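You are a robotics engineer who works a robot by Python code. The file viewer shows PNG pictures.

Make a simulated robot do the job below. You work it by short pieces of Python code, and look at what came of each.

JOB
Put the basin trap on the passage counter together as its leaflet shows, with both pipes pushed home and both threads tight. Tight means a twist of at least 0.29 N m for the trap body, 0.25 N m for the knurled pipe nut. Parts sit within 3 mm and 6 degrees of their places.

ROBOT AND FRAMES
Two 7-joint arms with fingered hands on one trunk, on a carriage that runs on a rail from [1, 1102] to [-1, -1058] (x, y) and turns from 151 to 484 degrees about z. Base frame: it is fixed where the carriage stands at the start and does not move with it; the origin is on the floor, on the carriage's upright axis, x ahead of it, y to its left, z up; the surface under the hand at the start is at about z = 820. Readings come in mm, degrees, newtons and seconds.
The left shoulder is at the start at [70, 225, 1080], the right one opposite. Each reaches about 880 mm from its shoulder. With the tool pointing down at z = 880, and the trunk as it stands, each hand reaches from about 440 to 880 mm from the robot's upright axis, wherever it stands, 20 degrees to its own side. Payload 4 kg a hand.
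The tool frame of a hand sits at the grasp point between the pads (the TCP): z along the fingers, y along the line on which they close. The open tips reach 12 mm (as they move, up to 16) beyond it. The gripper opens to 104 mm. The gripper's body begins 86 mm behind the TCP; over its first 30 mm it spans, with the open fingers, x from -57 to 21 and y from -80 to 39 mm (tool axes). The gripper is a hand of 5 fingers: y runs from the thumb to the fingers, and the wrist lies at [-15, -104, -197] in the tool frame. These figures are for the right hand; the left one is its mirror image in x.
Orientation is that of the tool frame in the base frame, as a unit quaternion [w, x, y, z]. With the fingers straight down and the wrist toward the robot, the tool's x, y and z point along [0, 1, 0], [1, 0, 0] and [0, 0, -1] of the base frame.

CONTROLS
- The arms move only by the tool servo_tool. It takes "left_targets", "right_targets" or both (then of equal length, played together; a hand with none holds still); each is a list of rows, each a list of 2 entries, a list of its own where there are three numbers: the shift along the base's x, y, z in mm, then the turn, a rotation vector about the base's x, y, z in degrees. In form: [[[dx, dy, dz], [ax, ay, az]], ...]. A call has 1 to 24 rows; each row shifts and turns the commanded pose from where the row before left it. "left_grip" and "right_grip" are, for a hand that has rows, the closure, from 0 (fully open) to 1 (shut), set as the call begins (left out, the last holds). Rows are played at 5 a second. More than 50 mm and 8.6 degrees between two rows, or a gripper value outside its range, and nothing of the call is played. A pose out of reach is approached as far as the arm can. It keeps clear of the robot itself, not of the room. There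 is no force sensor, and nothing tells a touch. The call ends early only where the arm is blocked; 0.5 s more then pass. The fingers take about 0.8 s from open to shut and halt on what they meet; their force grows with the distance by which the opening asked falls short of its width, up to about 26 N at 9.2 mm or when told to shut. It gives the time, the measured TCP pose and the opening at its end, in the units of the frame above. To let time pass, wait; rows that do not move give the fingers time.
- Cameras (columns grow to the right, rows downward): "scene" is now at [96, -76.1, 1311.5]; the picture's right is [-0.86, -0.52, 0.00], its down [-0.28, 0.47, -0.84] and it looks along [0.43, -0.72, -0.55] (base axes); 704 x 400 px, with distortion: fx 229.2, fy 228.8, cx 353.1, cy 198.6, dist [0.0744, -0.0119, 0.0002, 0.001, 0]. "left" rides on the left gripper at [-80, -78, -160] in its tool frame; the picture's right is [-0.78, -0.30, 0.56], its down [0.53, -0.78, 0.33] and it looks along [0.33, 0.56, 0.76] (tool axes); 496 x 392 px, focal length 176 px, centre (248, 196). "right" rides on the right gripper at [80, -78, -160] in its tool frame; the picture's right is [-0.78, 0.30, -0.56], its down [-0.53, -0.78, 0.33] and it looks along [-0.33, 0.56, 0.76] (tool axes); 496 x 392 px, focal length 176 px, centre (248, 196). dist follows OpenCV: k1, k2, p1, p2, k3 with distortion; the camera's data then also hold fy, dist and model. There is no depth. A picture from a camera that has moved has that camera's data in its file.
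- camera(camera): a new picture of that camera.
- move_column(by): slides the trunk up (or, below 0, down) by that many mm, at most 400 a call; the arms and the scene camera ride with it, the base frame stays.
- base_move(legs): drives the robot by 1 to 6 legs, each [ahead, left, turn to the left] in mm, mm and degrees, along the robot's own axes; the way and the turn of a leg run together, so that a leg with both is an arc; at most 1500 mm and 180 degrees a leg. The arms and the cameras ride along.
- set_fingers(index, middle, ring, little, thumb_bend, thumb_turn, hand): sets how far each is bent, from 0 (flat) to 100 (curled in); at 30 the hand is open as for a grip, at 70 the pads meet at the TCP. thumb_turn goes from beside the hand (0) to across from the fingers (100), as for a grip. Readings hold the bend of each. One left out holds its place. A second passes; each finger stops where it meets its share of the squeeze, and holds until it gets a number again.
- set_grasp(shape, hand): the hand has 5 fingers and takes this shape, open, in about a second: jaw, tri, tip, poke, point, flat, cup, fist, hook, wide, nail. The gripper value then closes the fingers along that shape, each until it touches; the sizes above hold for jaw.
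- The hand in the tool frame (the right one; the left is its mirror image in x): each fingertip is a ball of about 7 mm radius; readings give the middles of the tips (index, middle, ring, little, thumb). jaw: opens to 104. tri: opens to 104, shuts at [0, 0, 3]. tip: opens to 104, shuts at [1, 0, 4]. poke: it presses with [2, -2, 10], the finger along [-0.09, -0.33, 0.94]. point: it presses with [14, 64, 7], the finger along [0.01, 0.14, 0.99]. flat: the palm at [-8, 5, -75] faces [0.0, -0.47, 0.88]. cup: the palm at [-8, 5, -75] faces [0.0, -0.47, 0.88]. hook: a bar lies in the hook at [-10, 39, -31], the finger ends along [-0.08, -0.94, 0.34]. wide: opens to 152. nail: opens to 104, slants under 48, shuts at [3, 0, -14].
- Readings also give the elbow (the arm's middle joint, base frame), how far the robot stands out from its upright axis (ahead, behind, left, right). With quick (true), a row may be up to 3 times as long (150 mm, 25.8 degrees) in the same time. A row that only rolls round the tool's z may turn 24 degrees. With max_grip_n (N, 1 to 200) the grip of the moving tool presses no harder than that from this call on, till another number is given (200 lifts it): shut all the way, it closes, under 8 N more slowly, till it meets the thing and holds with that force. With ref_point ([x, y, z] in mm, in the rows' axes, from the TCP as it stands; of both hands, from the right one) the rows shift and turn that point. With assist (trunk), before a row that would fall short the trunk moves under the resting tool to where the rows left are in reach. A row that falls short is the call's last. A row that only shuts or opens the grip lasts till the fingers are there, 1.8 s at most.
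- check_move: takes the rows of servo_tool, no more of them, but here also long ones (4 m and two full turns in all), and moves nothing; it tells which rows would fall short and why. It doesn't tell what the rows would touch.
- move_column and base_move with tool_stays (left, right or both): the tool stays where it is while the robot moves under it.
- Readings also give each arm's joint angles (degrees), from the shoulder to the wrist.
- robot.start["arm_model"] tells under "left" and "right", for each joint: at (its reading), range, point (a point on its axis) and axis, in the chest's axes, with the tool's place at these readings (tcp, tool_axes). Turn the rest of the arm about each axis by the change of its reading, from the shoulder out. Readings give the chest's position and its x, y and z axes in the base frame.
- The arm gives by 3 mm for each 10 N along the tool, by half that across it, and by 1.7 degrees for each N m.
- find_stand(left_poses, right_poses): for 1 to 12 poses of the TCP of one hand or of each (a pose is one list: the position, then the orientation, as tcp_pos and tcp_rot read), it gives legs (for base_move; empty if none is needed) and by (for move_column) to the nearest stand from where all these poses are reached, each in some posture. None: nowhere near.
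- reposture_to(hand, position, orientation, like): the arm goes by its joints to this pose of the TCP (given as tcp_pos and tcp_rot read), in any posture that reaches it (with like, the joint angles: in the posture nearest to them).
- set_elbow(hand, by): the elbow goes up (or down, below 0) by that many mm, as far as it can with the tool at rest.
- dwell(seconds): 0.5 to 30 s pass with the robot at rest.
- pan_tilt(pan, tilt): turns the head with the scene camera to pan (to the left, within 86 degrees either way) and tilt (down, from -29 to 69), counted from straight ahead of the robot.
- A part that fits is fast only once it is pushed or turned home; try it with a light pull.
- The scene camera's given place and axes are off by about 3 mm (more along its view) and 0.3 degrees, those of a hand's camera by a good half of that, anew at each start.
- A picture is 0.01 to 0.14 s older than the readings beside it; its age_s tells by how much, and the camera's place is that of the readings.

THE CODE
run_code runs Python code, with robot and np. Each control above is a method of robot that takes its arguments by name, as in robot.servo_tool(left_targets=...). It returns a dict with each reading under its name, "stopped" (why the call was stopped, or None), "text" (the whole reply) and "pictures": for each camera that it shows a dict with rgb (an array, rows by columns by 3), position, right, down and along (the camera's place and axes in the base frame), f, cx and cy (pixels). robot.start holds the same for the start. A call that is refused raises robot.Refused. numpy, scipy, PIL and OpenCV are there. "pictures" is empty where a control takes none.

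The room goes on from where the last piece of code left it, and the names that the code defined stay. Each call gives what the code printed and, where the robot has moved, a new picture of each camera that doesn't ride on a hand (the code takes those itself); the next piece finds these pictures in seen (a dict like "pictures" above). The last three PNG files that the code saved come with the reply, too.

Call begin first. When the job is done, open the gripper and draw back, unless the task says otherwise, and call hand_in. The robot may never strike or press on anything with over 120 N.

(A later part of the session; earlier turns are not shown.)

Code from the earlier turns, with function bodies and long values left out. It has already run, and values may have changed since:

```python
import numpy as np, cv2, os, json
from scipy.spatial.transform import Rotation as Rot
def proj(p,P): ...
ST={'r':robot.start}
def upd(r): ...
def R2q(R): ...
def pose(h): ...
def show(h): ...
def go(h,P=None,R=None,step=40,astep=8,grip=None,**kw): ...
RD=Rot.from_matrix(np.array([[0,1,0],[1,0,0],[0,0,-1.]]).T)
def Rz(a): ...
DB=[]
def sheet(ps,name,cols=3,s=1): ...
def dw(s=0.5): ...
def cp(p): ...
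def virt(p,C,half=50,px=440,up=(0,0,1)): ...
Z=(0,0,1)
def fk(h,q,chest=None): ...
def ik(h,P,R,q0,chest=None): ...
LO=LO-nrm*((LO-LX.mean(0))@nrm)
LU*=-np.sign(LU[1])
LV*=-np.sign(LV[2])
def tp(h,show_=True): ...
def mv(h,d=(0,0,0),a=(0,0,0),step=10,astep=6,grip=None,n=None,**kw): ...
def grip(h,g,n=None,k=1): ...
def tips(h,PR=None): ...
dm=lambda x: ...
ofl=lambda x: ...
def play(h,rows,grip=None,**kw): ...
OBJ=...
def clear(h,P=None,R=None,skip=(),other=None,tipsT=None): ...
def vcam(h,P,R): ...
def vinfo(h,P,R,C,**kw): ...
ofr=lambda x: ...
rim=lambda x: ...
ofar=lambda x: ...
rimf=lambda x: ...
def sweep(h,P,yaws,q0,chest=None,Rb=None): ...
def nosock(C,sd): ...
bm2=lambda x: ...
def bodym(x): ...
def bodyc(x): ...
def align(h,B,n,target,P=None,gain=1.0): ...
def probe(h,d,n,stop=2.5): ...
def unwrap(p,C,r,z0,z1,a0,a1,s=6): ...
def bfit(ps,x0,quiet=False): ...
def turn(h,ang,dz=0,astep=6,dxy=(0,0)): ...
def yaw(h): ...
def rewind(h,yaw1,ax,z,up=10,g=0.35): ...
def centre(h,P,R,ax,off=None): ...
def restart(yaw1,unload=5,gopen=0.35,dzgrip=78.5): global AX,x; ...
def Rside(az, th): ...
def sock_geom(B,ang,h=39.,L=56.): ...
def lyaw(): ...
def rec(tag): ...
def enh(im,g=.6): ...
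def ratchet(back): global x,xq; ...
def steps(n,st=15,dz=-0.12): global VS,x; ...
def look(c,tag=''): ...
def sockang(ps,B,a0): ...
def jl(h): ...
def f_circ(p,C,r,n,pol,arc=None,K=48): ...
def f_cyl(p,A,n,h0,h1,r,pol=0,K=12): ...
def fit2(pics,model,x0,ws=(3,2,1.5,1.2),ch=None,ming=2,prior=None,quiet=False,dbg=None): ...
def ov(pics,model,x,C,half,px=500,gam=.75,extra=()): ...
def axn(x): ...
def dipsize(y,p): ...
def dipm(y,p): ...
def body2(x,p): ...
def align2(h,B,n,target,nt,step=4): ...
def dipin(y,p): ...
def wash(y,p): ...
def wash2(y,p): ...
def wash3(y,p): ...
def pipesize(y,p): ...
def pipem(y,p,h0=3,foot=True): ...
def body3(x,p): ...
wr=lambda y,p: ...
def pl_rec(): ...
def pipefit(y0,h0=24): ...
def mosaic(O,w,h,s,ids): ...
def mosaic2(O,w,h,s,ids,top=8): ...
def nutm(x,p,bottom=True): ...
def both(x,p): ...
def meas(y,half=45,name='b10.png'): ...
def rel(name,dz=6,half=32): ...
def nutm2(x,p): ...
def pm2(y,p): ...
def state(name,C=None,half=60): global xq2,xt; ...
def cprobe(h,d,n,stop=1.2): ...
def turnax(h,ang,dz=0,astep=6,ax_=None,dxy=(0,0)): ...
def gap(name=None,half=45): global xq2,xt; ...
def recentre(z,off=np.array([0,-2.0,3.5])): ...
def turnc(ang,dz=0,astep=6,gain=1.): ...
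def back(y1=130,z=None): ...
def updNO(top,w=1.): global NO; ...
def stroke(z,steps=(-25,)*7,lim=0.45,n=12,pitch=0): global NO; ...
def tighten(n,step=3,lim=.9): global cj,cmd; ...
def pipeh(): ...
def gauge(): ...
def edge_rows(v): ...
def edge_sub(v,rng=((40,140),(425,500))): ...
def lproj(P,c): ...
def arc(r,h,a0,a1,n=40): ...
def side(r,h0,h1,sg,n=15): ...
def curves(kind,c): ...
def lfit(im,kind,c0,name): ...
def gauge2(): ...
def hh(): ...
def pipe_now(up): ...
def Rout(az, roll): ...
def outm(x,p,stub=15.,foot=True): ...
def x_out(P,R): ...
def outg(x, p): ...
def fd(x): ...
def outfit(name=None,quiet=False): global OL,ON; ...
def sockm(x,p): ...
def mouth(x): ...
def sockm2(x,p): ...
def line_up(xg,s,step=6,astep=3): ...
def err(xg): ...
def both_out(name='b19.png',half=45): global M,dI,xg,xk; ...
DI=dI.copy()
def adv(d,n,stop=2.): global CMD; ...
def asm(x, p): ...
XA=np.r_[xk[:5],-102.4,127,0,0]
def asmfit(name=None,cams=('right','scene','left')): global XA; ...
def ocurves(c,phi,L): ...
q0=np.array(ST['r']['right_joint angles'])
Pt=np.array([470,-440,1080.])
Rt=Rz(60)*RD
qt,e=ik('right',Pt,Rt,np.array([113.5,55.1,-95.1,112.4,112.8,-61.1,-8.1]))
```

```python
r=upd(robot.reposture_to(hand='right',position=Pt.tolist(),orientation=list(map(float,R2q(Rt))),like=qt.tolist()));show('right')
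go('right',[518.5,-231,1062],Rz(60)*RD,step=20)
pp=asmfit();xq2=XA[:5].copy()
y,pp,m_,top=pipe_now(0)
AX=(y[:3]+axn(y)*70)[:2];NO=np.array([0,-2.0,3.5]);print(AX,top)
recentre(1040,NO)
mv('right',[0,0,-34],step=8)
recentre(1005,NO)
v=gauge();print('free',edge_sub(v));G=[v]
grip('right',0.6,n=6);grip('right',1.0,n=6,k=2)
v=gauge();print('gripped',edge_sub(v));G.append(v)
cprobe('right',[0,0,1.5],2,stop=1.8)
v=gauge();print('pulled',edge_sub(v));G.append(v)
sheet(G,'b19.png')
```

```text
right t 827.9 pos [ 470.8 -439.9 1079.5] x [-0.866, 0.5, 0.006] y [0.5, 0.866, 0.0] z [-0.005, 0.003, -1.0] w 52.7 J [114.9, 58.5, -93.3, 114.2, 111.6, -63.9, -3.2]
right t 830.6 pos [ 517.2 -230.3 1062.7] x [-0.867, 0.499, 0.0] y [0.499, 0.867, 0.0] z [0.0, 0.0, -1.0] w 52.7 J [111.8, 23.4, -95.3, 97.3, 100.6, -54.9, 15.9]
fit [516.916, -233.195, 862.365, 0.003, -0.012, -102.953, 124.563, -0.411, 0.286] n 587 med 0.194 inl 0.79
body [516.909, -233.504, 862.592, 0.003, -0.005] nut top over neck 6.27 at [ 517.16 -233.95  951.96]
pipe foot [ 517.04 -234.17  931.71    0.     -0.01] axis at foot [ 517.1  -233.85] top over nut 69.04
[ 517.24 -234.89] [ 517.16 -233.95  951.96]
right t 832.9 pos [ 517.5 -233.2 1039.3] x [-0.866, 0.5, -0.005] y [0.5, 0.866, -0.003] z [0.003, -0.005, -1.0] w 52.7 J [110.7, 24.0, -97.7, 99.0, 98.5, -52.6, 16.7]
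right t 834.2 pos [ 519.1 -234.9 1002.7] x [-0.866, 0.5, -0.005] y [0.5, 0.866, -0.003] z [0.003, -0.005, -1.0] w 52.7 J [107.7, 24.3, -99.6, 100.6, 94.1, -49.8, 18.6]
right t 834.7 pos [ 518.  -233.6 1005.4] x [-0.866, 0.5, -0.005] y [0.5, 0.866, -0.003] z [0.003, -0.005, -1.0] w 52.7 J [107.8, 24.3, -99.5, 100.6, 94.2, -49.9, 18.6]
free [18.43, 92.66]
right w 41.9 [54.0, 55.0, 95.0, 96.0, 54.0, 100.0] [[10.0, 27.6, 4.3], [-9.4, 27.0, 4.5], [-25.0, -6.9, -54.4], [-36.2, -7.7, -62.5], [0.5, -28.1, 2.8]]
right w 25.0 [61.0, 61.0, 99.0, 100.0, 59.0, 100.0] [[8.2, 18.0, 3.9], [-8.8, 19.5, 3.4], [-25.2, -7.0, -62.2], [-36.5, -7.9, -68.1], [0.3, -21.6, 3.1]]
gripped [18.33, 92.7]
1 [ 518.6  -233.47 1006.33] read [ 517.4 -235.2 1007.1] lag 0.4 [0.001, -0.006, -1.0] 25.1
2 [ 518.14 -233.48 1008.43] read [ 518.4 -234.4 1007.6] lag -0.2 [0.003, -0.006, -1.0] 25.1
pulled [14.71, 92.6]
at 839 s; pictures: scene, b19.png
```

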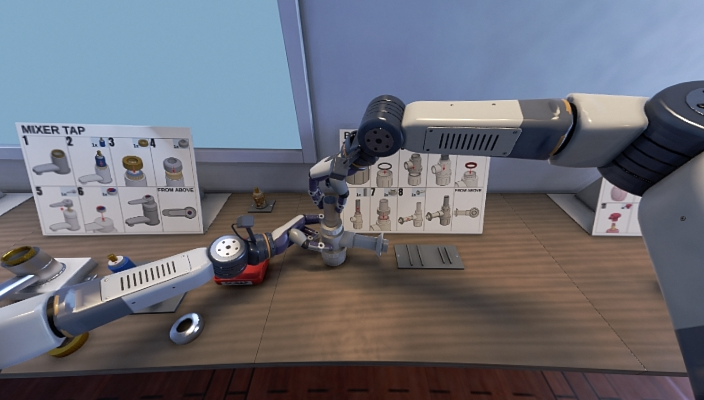

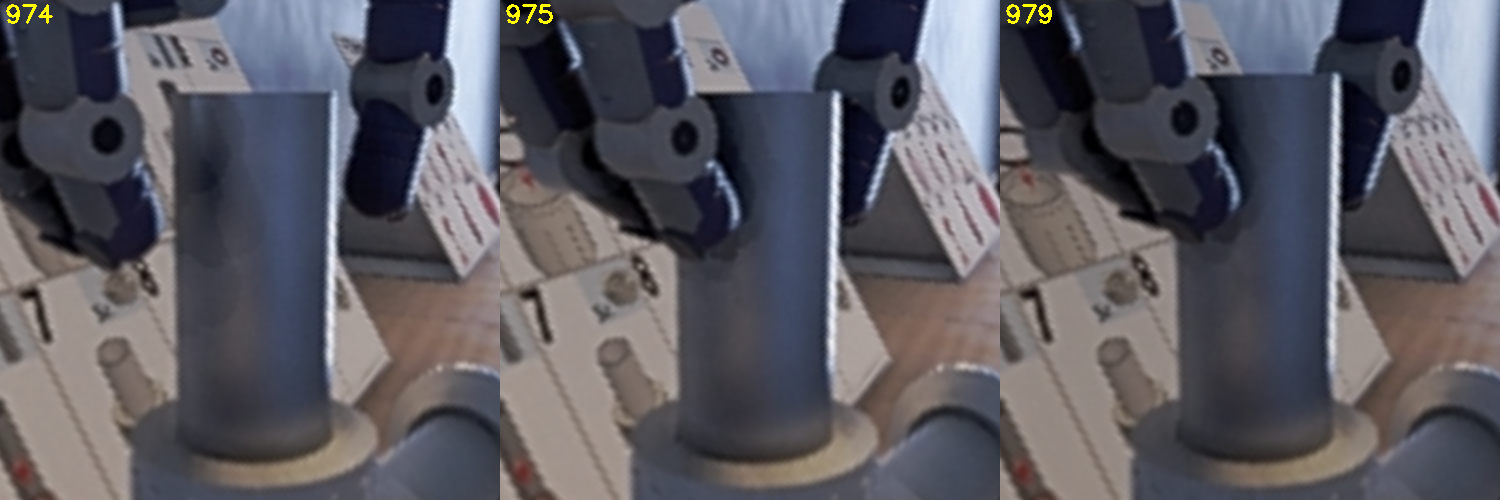

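```python
grip('right',1.0,n=25,k=2)
y,pp,m_,top=pipe_now(3)
P0=tp('right',False)[1];cm=0
def down(d,n=2):
    global cm
    r=play('right',[[[0,0,-d/n],[0,0,0]]]*n);cm+=d;p,P,R=tp('right',False);v=gauge()
    e=edge_sub(v);print('cmd',cm,'hand',P,'lag',round(cm-(P0-P)[2],1),e,r['right_grip_width'],r['right_fingertips'][0],r['right_fingertips'][4]);return v
for d in (3,3,3,3,2): v=down(d)
dw(1.5)
y,pp,m_,top=pipe_now(0)
for d in (-5,-4,-2,-1.5,-1.5): v=down(d)
sheet(ov(pp,m_,y,top+[0,0,40],60,px=560),'b18.png')
```

```text
right w 20.8 [62.0, 62.0, 100.0, 100.0, 59.0, 100.0] [[10.1, 16.6, 3.4], [-9.4, 17.3, 2.7], [-24.5, -4.1, -64.3], [-37.0, -5.6, -70.2], [0.1, -19.8, 2.9]]
body [516.967, -233.325, 862.566, 0.002, -0.001] nut top over neck 6.27 at [ 517.18 -233.44  951.93]
pipe foot [ 517.83 -234.59  935.41   -0.02    0.03] axis at foot [ 517.14 -233.42] top over nut 72.78
cmd 3 hand [ 517.91 -233.53 1006.13] lag 0.7 [17.26, 92.72] 20.3 [10.1, 16.6, 3.4] [0.1, -19.8, 2.9]
cmd 6 hand [ 518.25 -233.3  1004.79] lag 2.4 [18.52, 92.89] 20.3 [10.1, 16.6, 3.4] [0.1, -19.8, 2.9]
cmd 9 hand [ 518.57 -232.83 1004.26] lag 4.9 [18.5, 93.0] 20.6 [10.1, 16.6, 3.4] [0.0, -20.2, 3.7]
cmd 12 hand [ 519.12 -232.49 1003.57] lag 7.2 [18.55, 92.9] 20.7 [10.1, 16.6, 3.4] [0.0, -20.2, 3.7]
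cmd 14 hand [ 518.68 -232.59 1003.22] lag 8.8 [18.54, 92.91] 20.9 [10.1, 16.6, 3.4] [-0.4, -21.0, 1.5]
body [516.78, -233.342, 862.352, 0.002, 0.001] nut top over neck 6.35 at [ 516.95 -233.22  951.8 ]
pipe foot [ 517.82 -233.47  931.91   -0.02    0.01] axis at foot [ 516.92 -233.25] top over nut 69.41
cmd 9 hand [ 519.03 -232.69 1003.49] lag 4.1 [18.47, 92.83] 21.2 [10.1, 16.6, 3.4] [-0.4, -21.0, 1.5]
cmd 5 hand [ 518.02 -232.99 1004.28] lag 0.9 [18.48, 92.77] 21.1 [9.1, 16.7, 4.4] [-0.4, -21.0, 1.5]
cmd 3 hand [ 518.17 -233.42 1005.2 ] lag -0.2 [17.89, 92.42] 21.0 [9.1, 16.7, 4.4] [-0.4, -21.0, 1.5]
cmd 1.5 hand [ 517.89 -233.11 1006.73] lag -0.2 [16.58, 92.77] 21.0 [9.1, 16.7, 4.4] [-0.4, -21.0, 1.5]
cmd 0.0 hand [ 517.46 -233.26 1008.3 ] lag -0.1 [14.71, 92.74] 21.0 [9.1, 16.7, 4.4] [-0.4, -21.0, 1.5]
at 847 s; pictures: scene, b18.png
```

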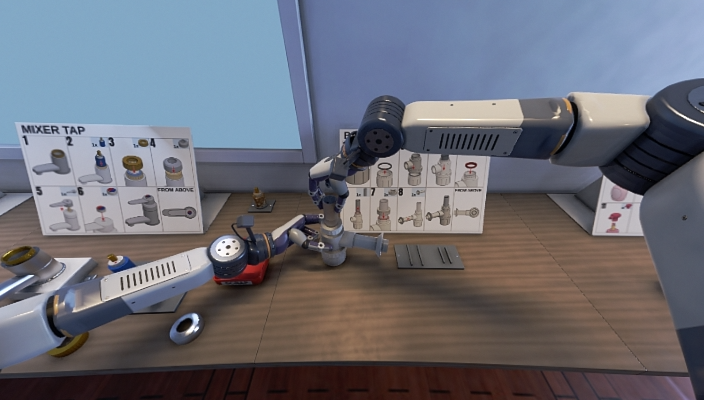

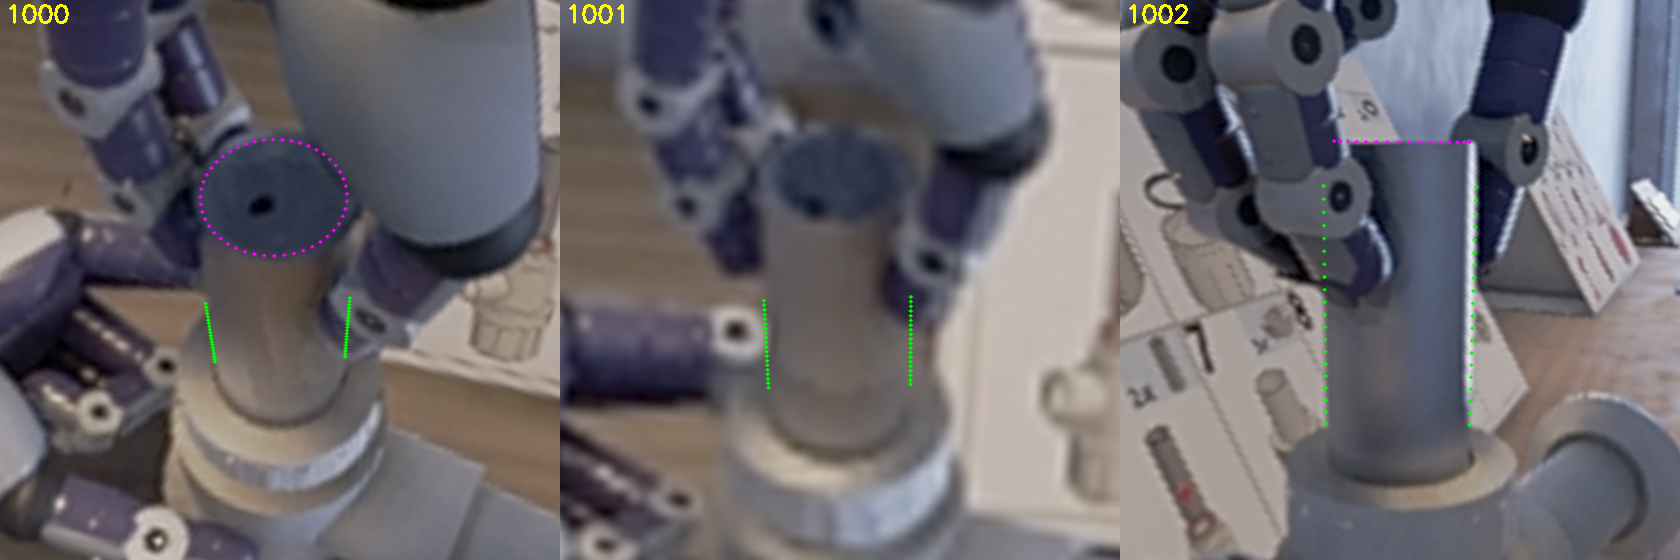

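```python
v=down(4)
grip('right',0.45,n=12)
print(edge_sub(gauge()))
mv('right',[0,0,55],step=8)
L=[i for i in range(326,403) if DB[i]['cam']=='left']
print(L)
sheet([virt(i,[519,-234,960],55,315) for i in L][:24],'b20.png',cols=6)
L=[i for i in range(318,375) if DB[i]['cam']=='right']
print(L)
sheet([virt(i,[519.8,-234.4,943],32,315) for i in L if (np.array([519,-234,943])-cp(i)['position'])@cp(i)['along']>50][:24],'b21.png',cols=6)
```

```text
cmd 4.0 hand [ 517.97 -233.1  1005.05] lag 0.7 [17.93, 92.47] 21.1 [9.1, 16.7, 4.4] [-0.4, -21.0, 1.5]
right w 56.4 [48.0, 48.0, 95.0, 97.0, 50.0, 100.0] [[8.7, 35.8, 4.0], [-9.1, 36.0, 1.9], [-25.4, -7.2, -56.1], [-36.8, -7.6, -62.4], [-0.4, -37.5, 1.6]]
[18.28, 92.69]
right t 851.5 pos [ 517.7 -234.8 1060.8] x [-0.867, 0.499, -0.009] y [0.499, 0.867, -0.002] z [0.007, -0.006, -1.0] w 56.4 J [112.1, 24.0, -96.0, 97.9, 100.6, -54.6, 15.7]
[326, 329, 332, 335, 337, 339, 349, 353, 356, 358, 360, 362, 365, 368, 369, 372, 375, 378, 381, 384, 387, 389, 391, 393, 395, 398, 401]
[320, 322, 325, 328, 331, 334, 338, 341, 342, 343, 344, 345, 346, 347, 350, 351, 354, 357, 359, 361, 363, 366, 370, 373, 374]
at 852 s; pictures: scene, b20.png, b21.png
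```

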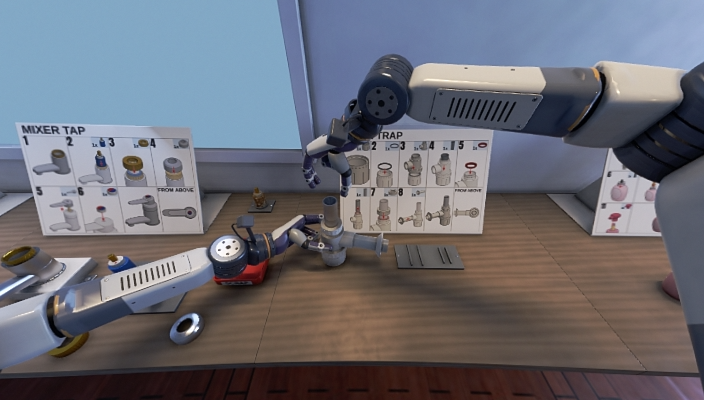

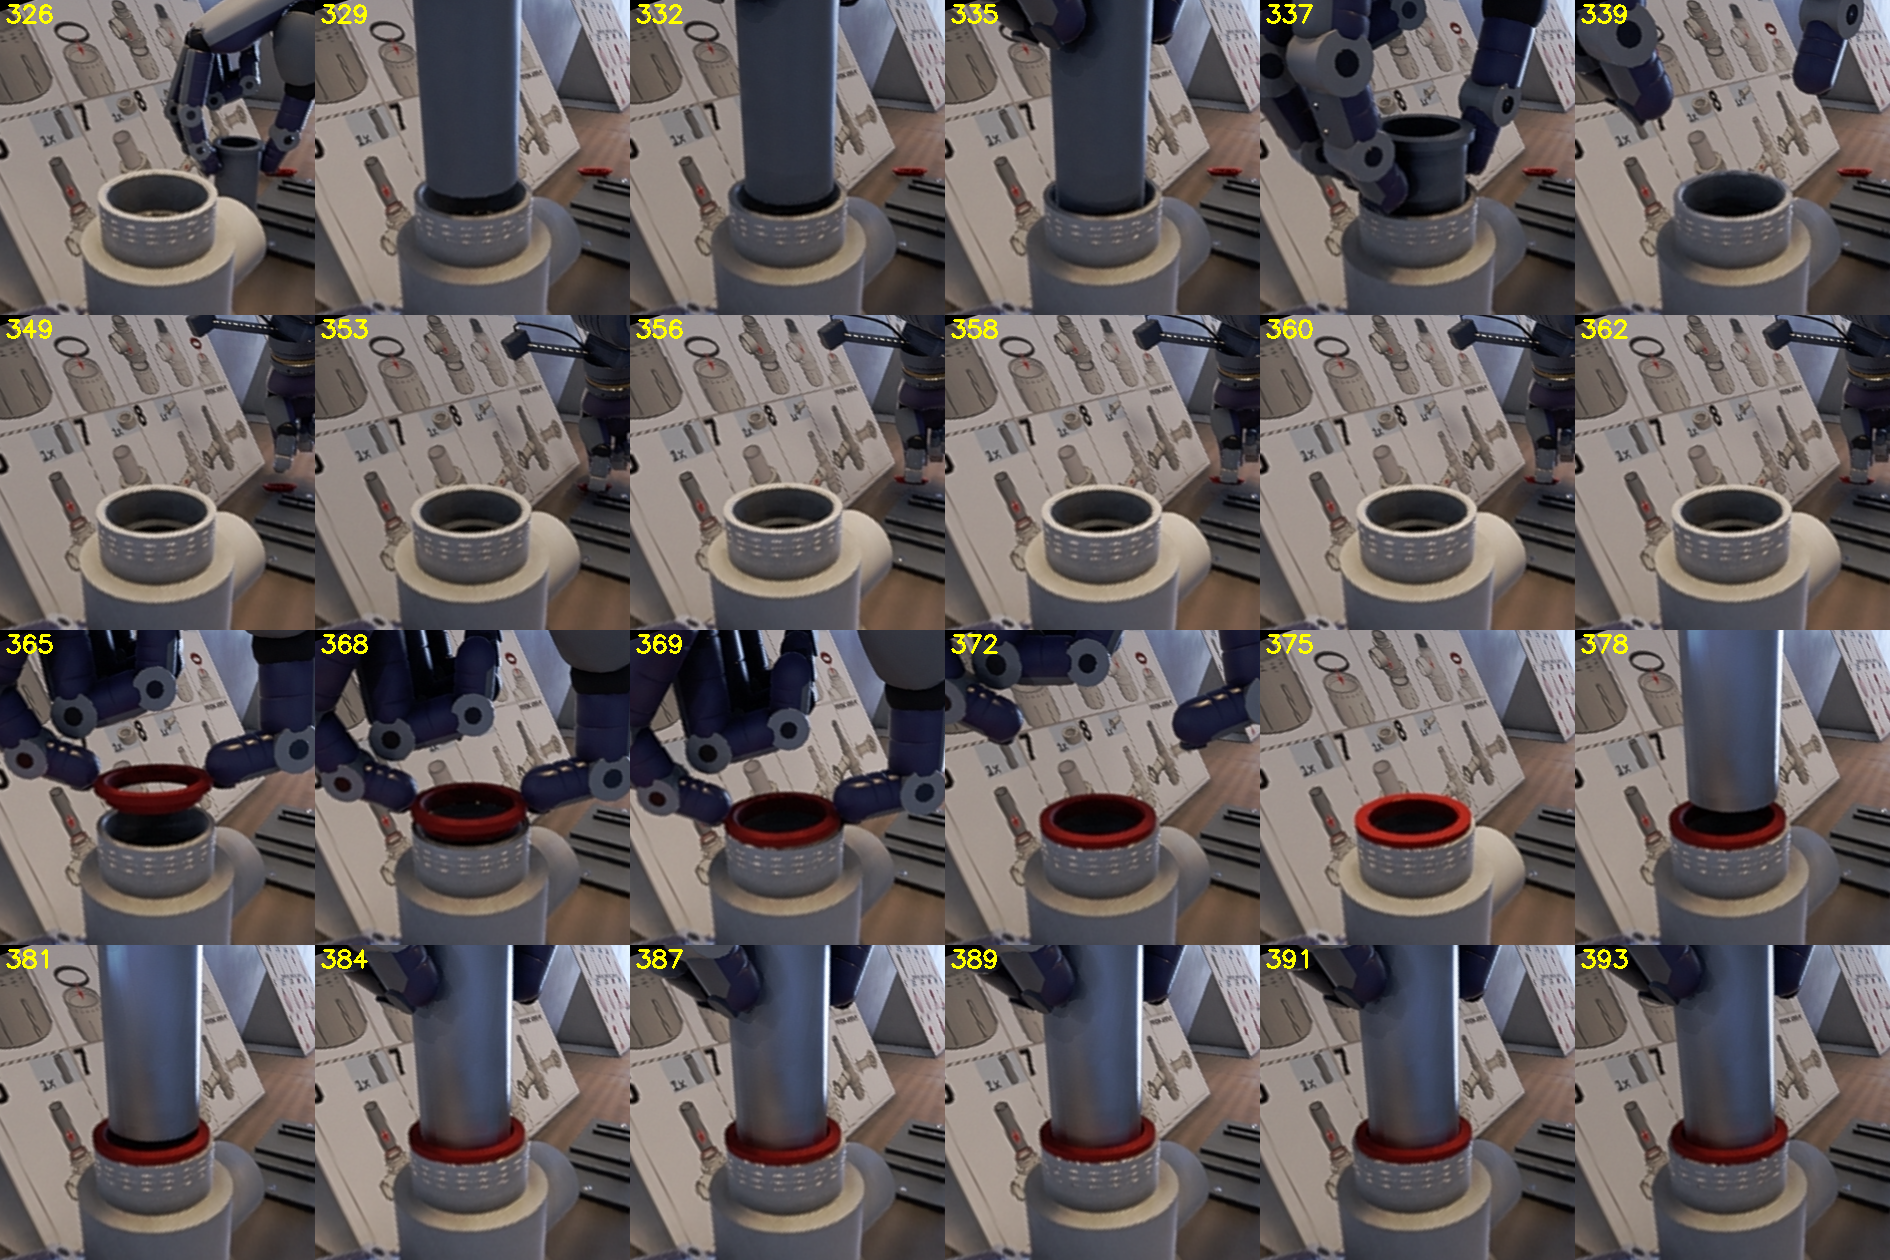

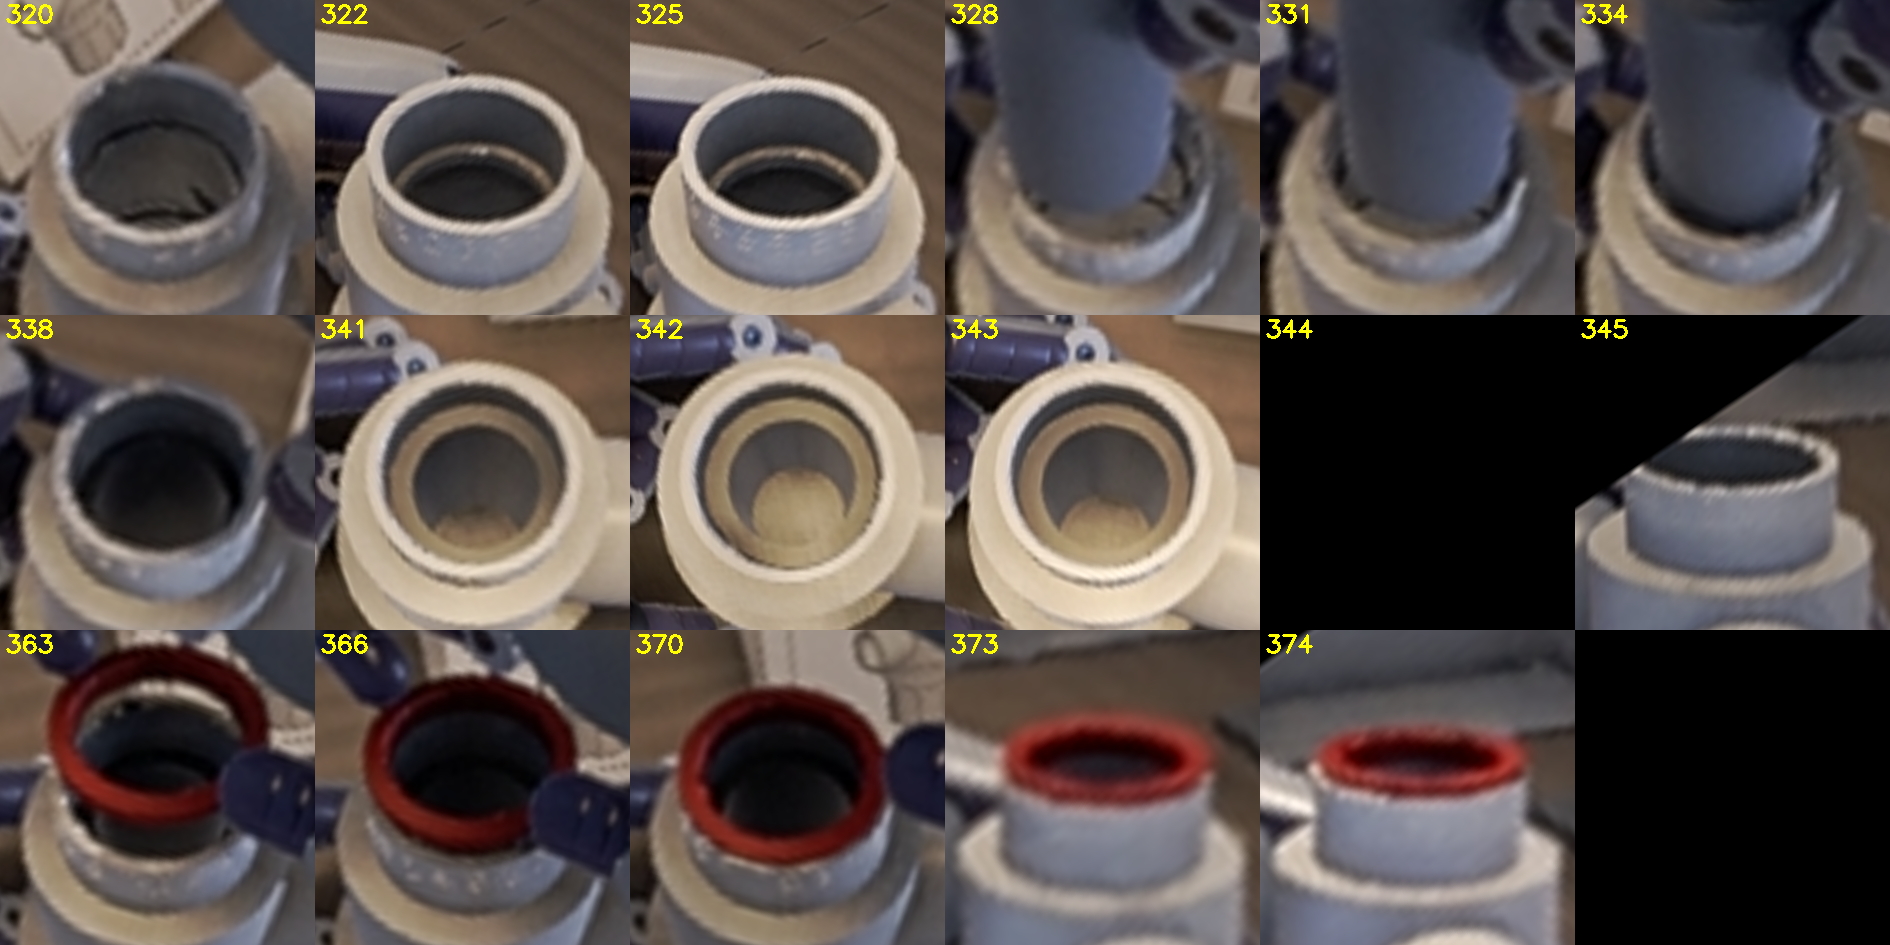

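```python
y,pp,m_,top=pipe_now(0)
r=grip('right',1.0,n=26,k=3)
T=np.array(r['right_fingertips'])[[0,1,4]]
A_=np.c_[2*T[:,:2],np.ones(3)];s_=np.linalg.solve(A_,(T[:,:2]**2).sum(1));print('tip circle',s_[:2],np.sqrt(s_[2]+s_[0]**2+s_[1]**2))
NO=np.array([s_[0],s_[1],3.5]);AX=(y[:3]+axn(y)*89.3)[:2]*.5+.5*(top[:2]+xq2[3:5]*70);print(AX)
recentre(1042,NO);recentre(1036,NO)
p,P_,R_=tp('right');pl=look('left');ps=look('scene')
sheet([virt(q,[*AX,1025],40,500) for q in (p,ps,pl)],'b19.png')
```

```text
body [516.707, -232.953, 862.528, -0.0, -0.003] nut top over neck 6.27 at [ 516.67 -233.25  951.9 ]
pipe foot [ 516.59 -233.33  931.67    0.     -0.  ] axis at foot [ 516.68 -233.18] top over nut 69.08
right w 0.0 [71.0, 72.0, 97.0, 98.0, 73.0, 100.0] [[8.1, 2.3, 3.4], [-9.6, 0.7, 2.1], [-24.5, -6.7, -57.5], [-35.3, -8.8, -64.8], [0.8, -1.2, 1.7]]
tip circle [-1.85 13.69] 15.129250152205726
[ 516.72 -233.56]
right t 857.5 pos [ 509.3 -246.9 1042.4] x [-0.867, 0.499, -0.004] y [0.499, 0.867, -0.001] z [0.003, -0.003, -1.0] w 0.0 J [111.1, 26.5, -97.1, 101.9, 98.2, -53.1, 17.5]
right t 858.4 pos [ 507.8 -245.  1035.5] x [-0.868, 0.497, -0.004] y [0.497, 0.868, -0.001] z [0.003, -0.003, -1.0] w 0.0 J [110.5, 26.4, -97.5, 102.4, 97.2, -52.5, 18.2]
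 cam-tool [ 508.79 -244.05 1036.02] read [ 507.8 -245.  1035.5] drot [-0.11  0.03 -0.08]
at 858 s; pictures: scene, b19.png
```

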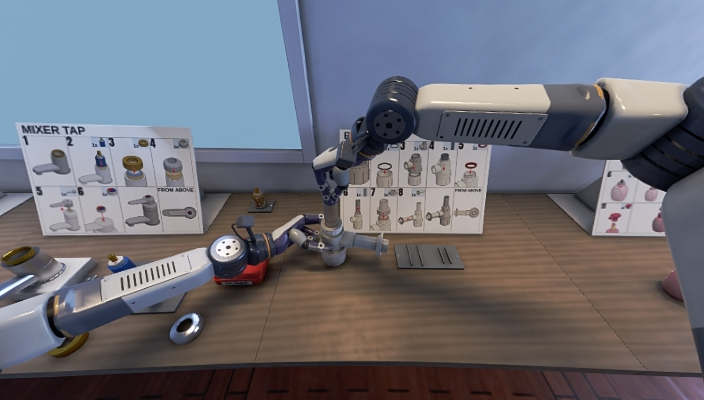

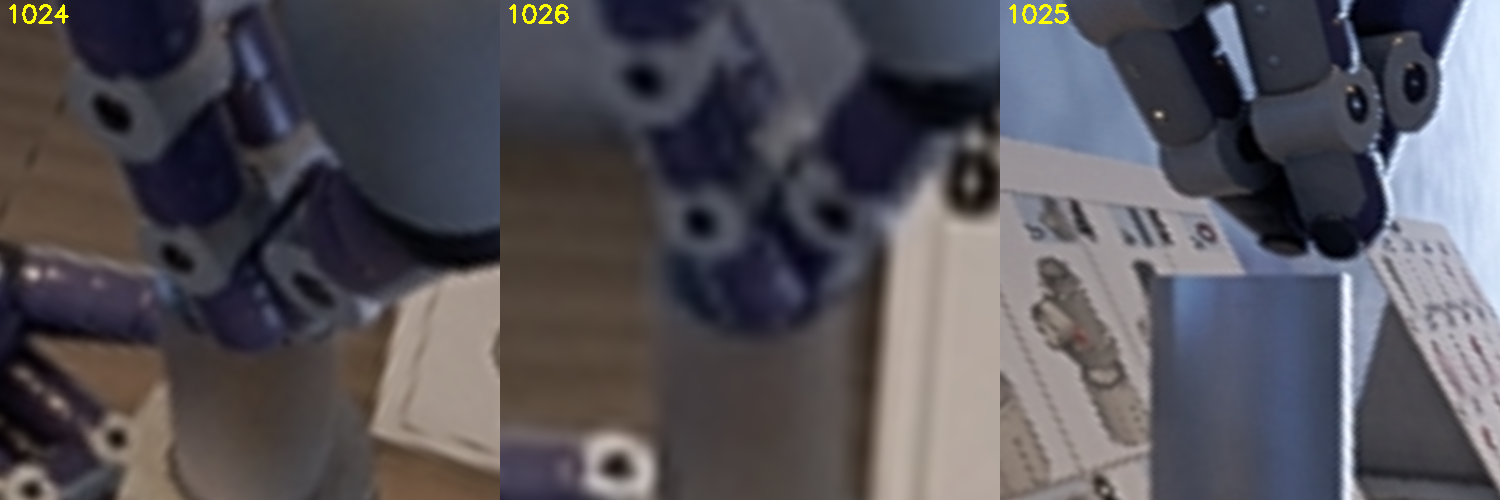

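```python
mv('right',[0,0,5],n=1)
grip('right',0.75,n=26);r=grip('right',0.845,k=2)
T=np.array(r['right_fingertips'])[[0,1,4]]
A_=np.c_[2*T[:,:2],np.ones(3)];s_=np.linalg.solve(A_,(T[:,:2]**2).sum(1));rad=np.sqrt(s_[2]+s_[0]**2+s_[1]**2);print('tip circle',s_[:2],rad)
NO=np.array([s_[0],s_[1],3.5])
recentre(1040,NO);recentre(1035,NO)
p,P_,R_=tp('right');print(tips('right',(P_,R_))[[0,1,4]]-np.r_[AX,1021.3])
pl=look('left');ps=look('scene')
sheet([virt(q,[*AX,1025],40,500) for q in (p,ps,pl)],'b19.png')
```

```text
right t 859.0 pos [ 507.4 -245.9 1041.1] x [-0.867, 0.499, -0.004] y [0.499, 0.867, -0.001] z [0.003, -0.003, -1.0] w 0.0 J [110.8, 26.4, -97.1, 102.2, 97.7, -53.0, 18.0]
right w 26.2 [60.0, 60.0, 95.0, 96.0, 60.0, 100.0] [[9.5, 19.8, 4.4], [-9.6, 19.8, 4.2], [-24.7, -6.7, -55.4], [-36.7, -6.8, -61.9], [-0.2, -21.6, 2.9]]
right w 17.8 [64.0, 64.0, 95.0, 96.0, 63.0, 100.0] [[9.0, 14.7, 3.5], [-8.8, 15.3, 3.2], [-24.8, -6.9, -55.1], [-36.7, -6.8, -61.9], [-0.1, -16.8, 2.8]]
tip circle [-0.39  0.35] 17.15184956213903
right t 862.7 pos [ 515.8 -233.4 1039. ] x [-0.867, 0.499, -0.007] y [0.499, 0.867, -0.002] z [0.005, -0.005, -1.0] w 17.8 J [110.2, 24.3, -96.8, 99.5, 97.8, -53.1, 17.3]
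right t 863.6 pos [ 514.9 -234.7 1032.6] x [-0.867, 0.499, -0.007] y [0.499, 0.867, -0.002] z [0.005, -0.005, -1.0] w 17.8 J [110.6, 24.4, -98.1, 99.9, 97.9, -52.0, 17.4]
 cam-tool [ 516.1  -234.27 1034.6 ] read [ 514.9 -234.7 1032.6] drot [0.05 0.05 0.09]
[[ -1.1   16.5    9.71]
 [ 14.64   8.17  10.12]
 [ -8.87 -15.36  10.53]]
at 864 s; pictures: scene, b19.png
```

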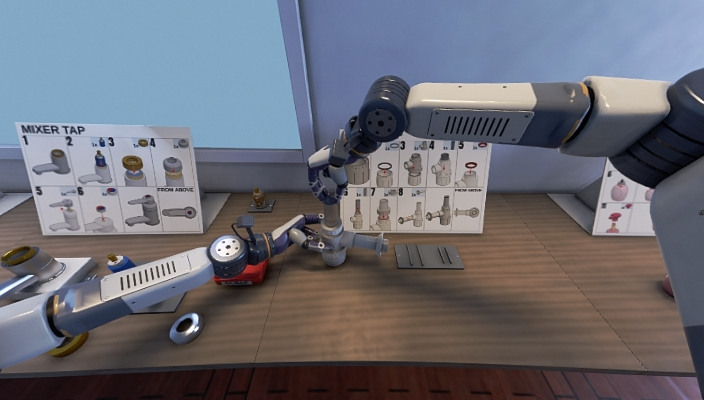

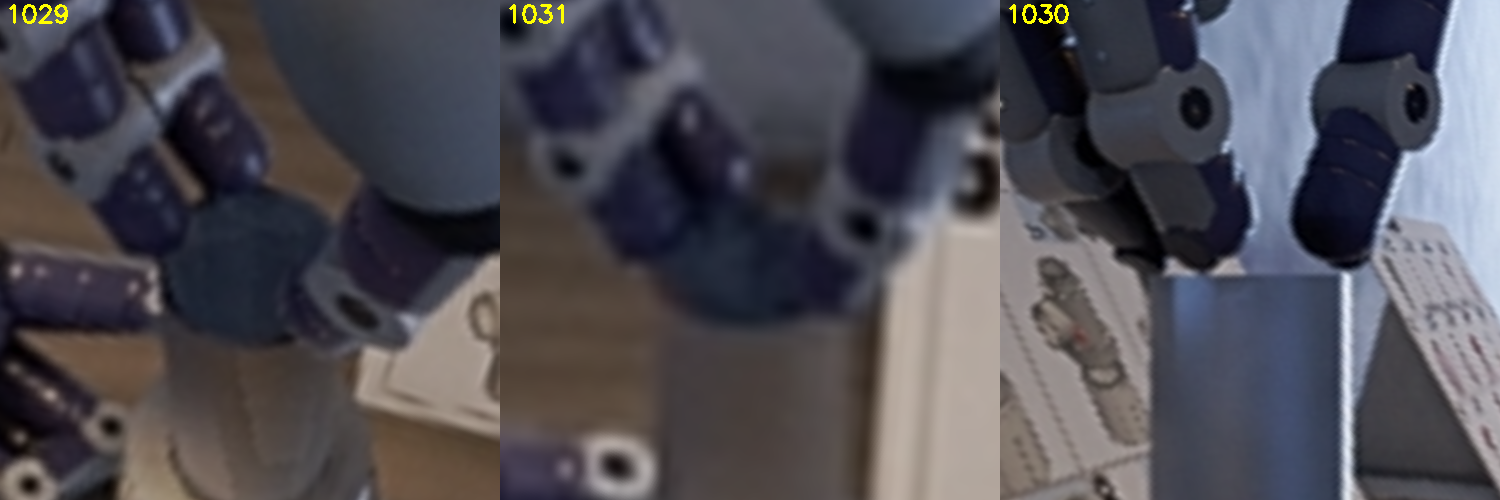

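```python
r=grip('right',0.895,k=2)
T=np.array(r['right_fingertips'])[[0,1,4]]
A_=np.c_[2*T[:,:2],np.ones(3)];s_=np.linalg.solve(A_,(T[:,:2]**2).sum(1));rad=np.sqrt(s_[2]+s_[0]**2+s_[1]**2);print('tip circle',s_[:2],rad)
NO=np.array([s_[0],s_[1],3.5]);recentre(1034,NO)
P0=tp('right',False)[1];cm=0;G=[]
for d in (3,3,3,3,3,3,3):
    v=down(d);G.append(v)
    lag=cm-(P0-tp('right',False)[1])[2]
    if lag>14.5 or (P0[2]-cm+lag)<1024: break
dw(1.0)
p,P_,R_=tp('right');pl=look('left');ps=look('scene')
sheet([virt(q,[*AX,1000],60,500) for q in (p,ps,pl)],'b19.png')
```

```text
right w 11.3 [66.0, 67.0, 95.0, 96.0, 66.0, 100.0] [[7.2, 12.2, 3.3], [-9.0, 12.2, 3.1], [-25.5, -7.4, -56.6], [-36.0, -7.4, -61.8], [0.0, -12.1, 3.0]]
tip circle [-0.9   1.38] 13.513337033382161
right t 865.3 pos [ 515.8 -235.3 1033.8] x [-0.867, 0.499, -0.007] y [0.499, 0.867, -0.002] z [0.005, -0.005, -1.0] w 11.3 J [110.6, 24.4, -98.1, 100.1, 97.7, -52.0, 17.6]
cmd 3 hand [ 515.2  -233.58 1033.85] lag 2.1 [16.08, 92.89] 11.4 [7.2, 12.2, 3.3] [0.3, -13.2, 3.1]
cmd 6 hand [ 515.46 -232.83 1033.56] lag 4.8 [16.04, 93.01] 10.9 [8.2, 11.3, 3.9] [-0.2, -13.5, 3.0]
cmd 9 hand [ 515.42 -233.12 1033.03] lag 7.3 [18.3, 92.98] 11.7 [8.6, 11.8, 2.6] [-0.8, -13.8, 3.6]
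cmd 12 hand [ 514.88 -233.18 1033.54] lag 10.8 [18.21, 92.9] 10.7 [8.4, 11.5, 4.1] [0.1, -13.9, 3.0]
cmd 15 hand [ 515.3  -232.63 1033.25] lag 13.5 [18.25, 93.02] 10.8 [9.2, 11.9, 4.1] [0.1, -13.9, 3.0]
cmd 18 hand [ 515.22 -232.56 1032.87] lag 16.2 [18.43, 93.06] 11.9 [8.8, 11.9, 2.6] [0.1, -13.9, 3.0]
 cam-tool [ 515.06 -232.07 1033.82] read [ 514.9 -232.8 1032.2] drot [0.01 0.02 0.1 ]
at 871 s; pictures: scene, b19.png
```

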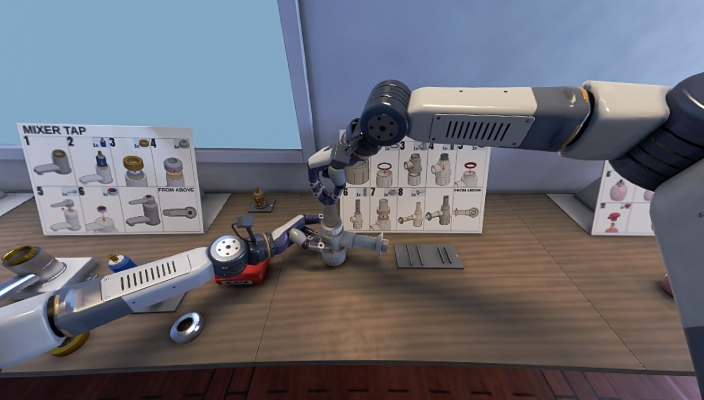

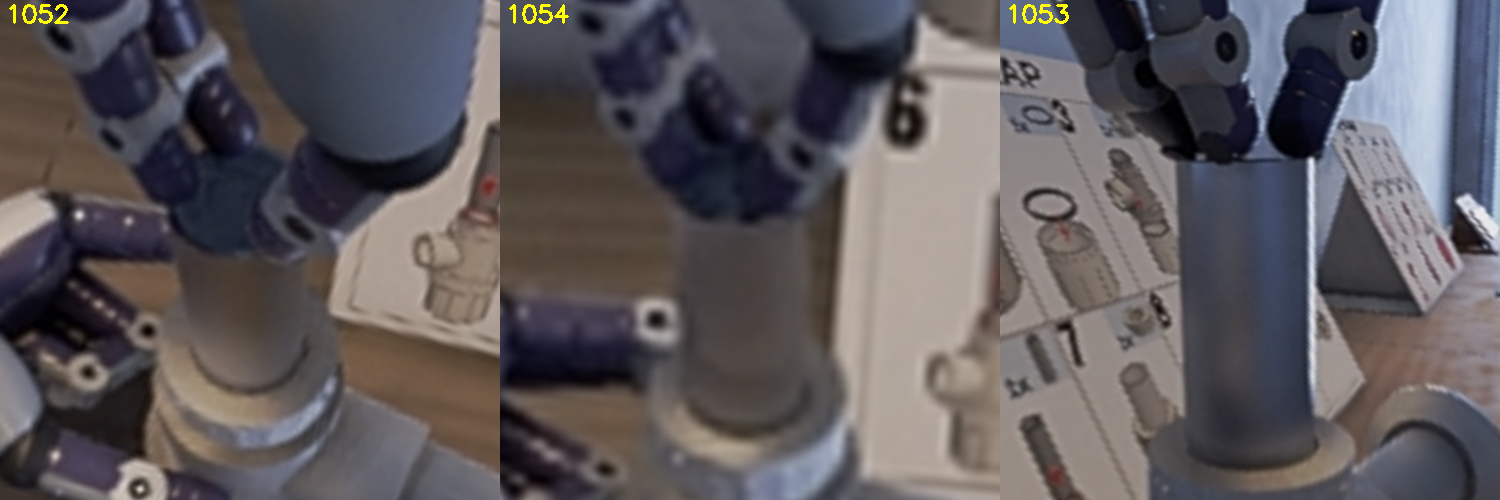

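```python
mv('right',[0,0,26],step=5)
grip('right',0.5,n=4)
y,pp,m_,top=pipe_now(0)
AX=(y[:3]+axn(y)*70)[:2];NO=np.array([0,-2.0,3.5]);print(AX,top)
recentre(1036,NO)
mv('right',[0,0,-28],step=8)
recentre(1005,NO)
v=gauge();print('free',edge_sub(v));G=[v]
grip('right',0.66,n=4);grip('right',1.0,n=4,k=2)
v=gauge();print('gripped',edge_sub(v));G.append(v)
P0=tp('right',False)[1];cm=0
for i in range(7):
    r=play('right',[[[0,0,.4],[0,0,0]]]);cm-=.4;p,P,R=tp('right',False);v=gauge()
    print('cmd',round(-cm,1),'hand up',round((P-P0)[2],2),edge_sub(v))
G.append(v)
sheet(G,'b19.png')
```

```text
right t 873.2 pos [ 514.8 -233.8 1041.4] x [-0.867, 0.499, -0.005] y [0.499, 0.867, -0.003] z [0.003, -0.005, -1.0] w 11.2 J [110.6, 24.4, -96.8, 99.8, 98.1, -53.2, 17.4]
right w 51.2 [50.0, 50.0, 95.0, 96.0, 50.0, 100.0] [[8.5, 32.7, 4.6], [-9.4, 32.9, 3.5], [-24.7, -7.4, -55.7], [-36.0, -7.4, -61.8], [-0.1, -35.1, 3.7]]
body [516.089, -231.53, 863.145, 0.012, -0.029] nut top over neck 6.14 at [ 517.14 -234.09  952.34]
pipe foot [ 516.15 -233.2   932.      0.02   -0.03] axis at foot [ 516.9 -233.5] top over nut 68.96
[ 517.3  -235.29] [ 517.14 -234.09  952.34]
right t 875.3 pos [ 517.5 -234.3 1034.7] x [-0.867, 0.499, -0.007] y [0.499, 0.867, -0.002] z [0.005, -0.005, -1.0] w 51.2 J [109.9, 24.2, -97.0, 99.1, 97.7, -52.9, 16.9]
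right t 876.6 pos [ 519.2 -234.8 1006.9] x [-0.867, 0.499, -0.006] y [0.499, 0.867, -0.0] z [0.005, -0.003, -1.0] w 51.2 J [108.4, 24.3, -99.7, 100.5, 94.9, -49.7, 18.4]
right t 877.3 pos [ 518.  -233.7 1004.2] x [-0.867, 0.499, -0.006] y [0.499, 0.867, 0.002] z [0.006, -0.002, -1.0] w 51.2 J [108.1, 24.2, -99.9, 100.6, 94.4, -49.5, 18.7]
free [17.92, 92.14]
right w 35.1 [57.0, 57.0, 96.0, 96.0, 57.0, 100.0] [[9.3, 24.4, 3.9], [-9.1, 24.3, 3.8], [-24.8, -6.8, -56.0], [-36.0, -7.4, -61.8], [-0.2, -24.1, 3.2]]
right w 27.9 [60.0, 61.0, 98.0, 99.0, 59.0, 100.0] [[9.0, 19.8, 4.0], [-8.4, 19.8, 3.5], [-24.8, -7.6, -59.9], [-36.1, -8.2, -64.7], [0.2, -22.2, 3.2]]
gripped [17.53, 92.48]
cmd 0.4 hand up -0.02 [17.87, 92.34]
cmd 0.8 hand up -0.01 [17.47, 92.28]
cmd 1.2 hand up 1.35 [16.59, 92.2]
cmd 1.6 hand up 1.46 [16.58, 92.24]
cmd 2.0 hand up 1.78 [15.64, 92.25]
cmd 2.4 hand up 1.79 [15.43, 92.24]
cmd 2.8 hand up 3.0 [14.36, 92.22]
at 883 s; pictures: scene, b19.png
```

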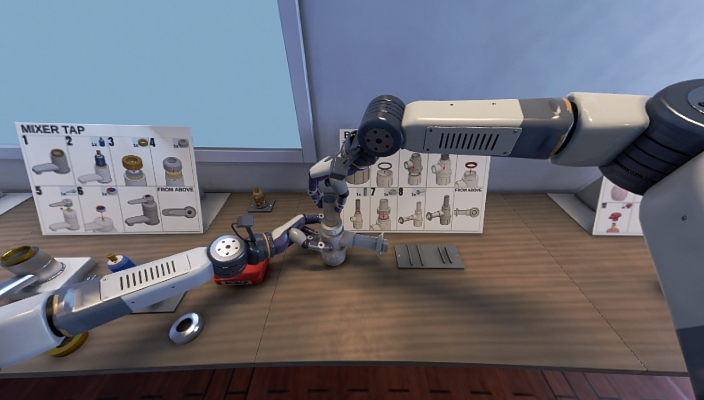

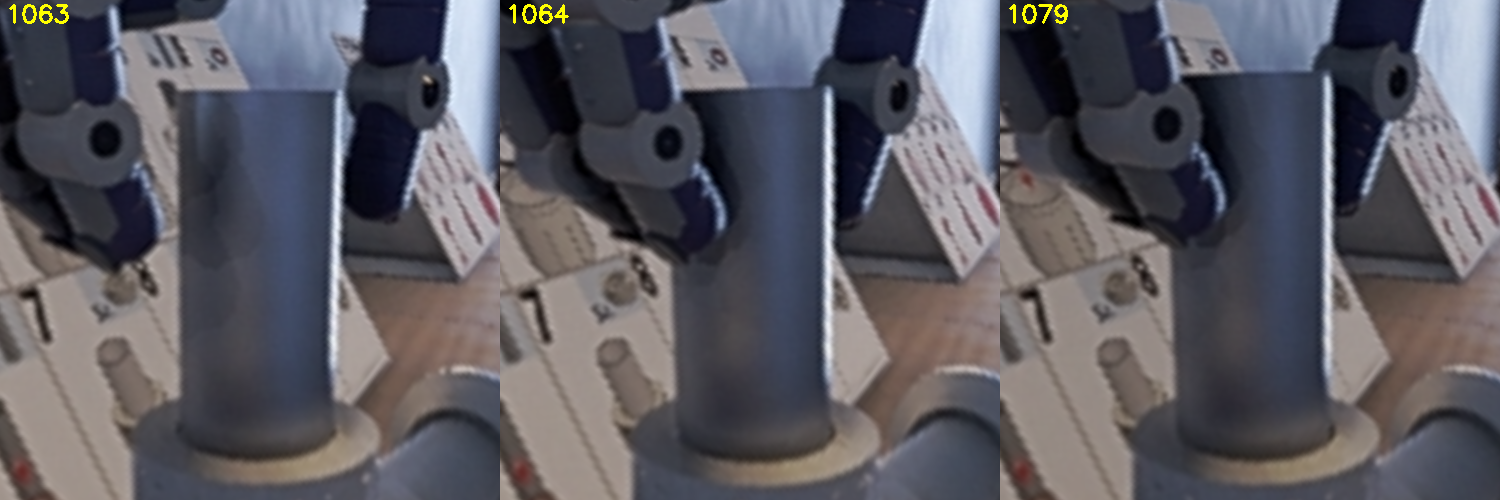

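```python
mv('right',[0,0,-4.2],n=3)
grip('right',0.5,n=12)
print(edge_sub(gauge()))
mv('right',[0,0,60],step=8)
OBJ['out1']=(505,-290,22,925);OBJ['out2']=(497,-325,20,922);OBJ['out3']=(488,-358,32,935)
LN=np.cross(LV,LU);LN*=np.sign(LN[2]);print(LN)
def search(u,v,hw=42,hh_=62,N=30000,seed=0,cl=28):
    rng=np.random.default_rng(seed);C=LO+LU*u+LV*v;cor=np.array([C+LU*a*hw+LV*b*hh_ for a in(-1,1) for b in(-1,1)]);out=[]
    cpos=np.array([80,-78,-160.])
    for _ in range(N):
        d=LN+rng.normal(0,.3,3);d/=np.linalg.norm(d);cam=C+d*rng.uniform(100,230)
        R=Rz(rng.uniform(-60,130))*RD*Rot.from_rotvec(rng.normal(0,.6,3));P=cam-R.apply(cpos)
        vc=vcam('right',P,R)
        if ((cor-vc['position'])@vc['along']).min()<30: continue
        uv=proj(vc,cor)
        if uv.min()<4 or uv[:,0].max()>492 or uv[:,1].max()>388: continue
        if not(uv[:,0].max()<215 or uv[:,1].max()<155): continue
        w=proj(vc,[C,C+LU,C+LV]);res=np.linalg.svd(w[1:]-w[0])[1][1]
        if res<0.95: continue
        if min(clear('right',P,R).values())<cl: continue
        out.append((res,P,R))
    out.sort(key=lambda t:-t[0]);good=[]
    q0=np.array(ST['r']['right_joint angles'])
    for res,P,R in out[:40]:
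        q,e=ik('right',P,R,q0)
        if e<.5 and q[1]<85: good.append((res,P,R,q));print(round(res,2),P.round(0),R.as_matrix()[:,2].round(2),q.round(0),clear('right',P,R))
        if len(good)>4: break
    return good
g7=search(134,240)
```

```text
right t 883.7 pos [ 519.3 -235.  1003.4] x [-0.867, 0.499, -0.006] y [0.499, 0.867, -0.0] z [0.005, -0.003, -1.0] w 27.4 J [107.9, 24.2, -99.8, 100.6, 94.2, -49.4, 18.7]
right w 51.2 [50.0, 50.0, 95.0, 97.0, 50.0, 100.0] [[8.7, 32.2, 4.0], [-8.4, 33.1, 4.2], [-25.1, -7.3, -54.9], [-35.8, -8.9, -62.7], [-0.2, -34.2, 3.5]]
[18.14, 92.32]
right t 887.2 pos [ 518.6 -233.9 1062.2] x [-0.867, 0.499, -0.007] y [0.499, 0.867, -0.002] z [0.005, -0.005, -1.0] w 51.3 J [112.0, 24.0, -95.5, 97.6, 100.7, -55.1, 15.5]
[-0.87  0.    0.5 ]
1.02 [ 577. -474.  937.] [ 0.43 -0.46 -0.78] [  96.   34. -113.  120.   19. -104.   95.] {'trap': 31, 'out3': 32, 'leaflet': 43, 'out2': 44}
1.01 [ 558. -482.  997.] [ 0.23 -0.83 -0.51] [ 118.   20. -126.  117.   47. -102.   68.] {'out3': 44, 'trap': 45, 'out2': 58, 'out1': 60}
1.01 [ 567. -516.  891.] [ 0.58 -0.1  -0.81] [  74.   57. -101.  127.   -6.  -82.  103.] {'leaflet': 33, 'out3': 36, 'table': 40, 'out2': 75}
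1.01 [ 633. -437.  984.] [ 0.78  0.04 -0.63] [ 72.  49. -89. 120. -16. -70.  96.] {'leaflet': 31, 'out3': 60, 'trap': 77, 'out2': 81}
1.0 [ 584. -482.  916.] [ 0.65 -0.14 -0.75] [  77.   47. -103.  125.   -7.  -92.  106.] {'out3': 29, 'leaflet': 34, 'out2': 54, 'table': 63}
at 887 s; pictures: scene
```

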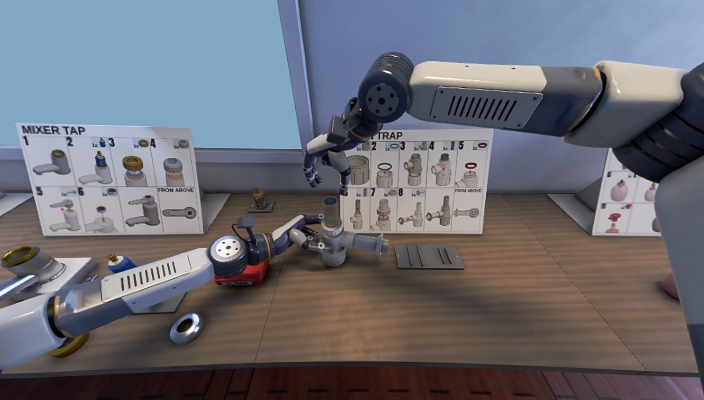

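```python
grip('left',0.42,n=10);grip('left',0.33);dw(1.0)
XA[:5]=[516.5,-232.5,862.6,0,0]
pp=asmfit('b18.png');print(ST['r']['left_fingertips'])
```

```text
left w 62.1 [46.0, 46.0, 96.0, 96.0, 46.0, 100.0] [[-9.4, 37.9, 4.7], [7.7, 38.4, 3.8], [25.4, -7.2, -56.2], [36.8, -8.1, -62.6], [0.2, -38.8, 2.4]]
left w 70.0 [43.0, 43.0, 95.0, 96.0, 43.0, 99.0] [[-9.0, 41.2, 3.4], [8.1, 40.6, 3.6], [24.6, -7.0, -54.8], [36.8, -8.1, -62.6], [-0.9, -41.9, 2.6]]
fit [516.107, -232.667, 862.108, 0.006, -0.007, -102.798, 124.341, -0.218, -0.13] n 598 med 0.201 inl 0.74
[[-9.0, 41.2, 3.4], [8.1, 40.6, 3.6], [24.6, -7.0, -54.8], [36.8, -8.1, -62.6], [-0.9, -41.9, 2.6]]
at 890 s; pictures: scene, b18.png
```

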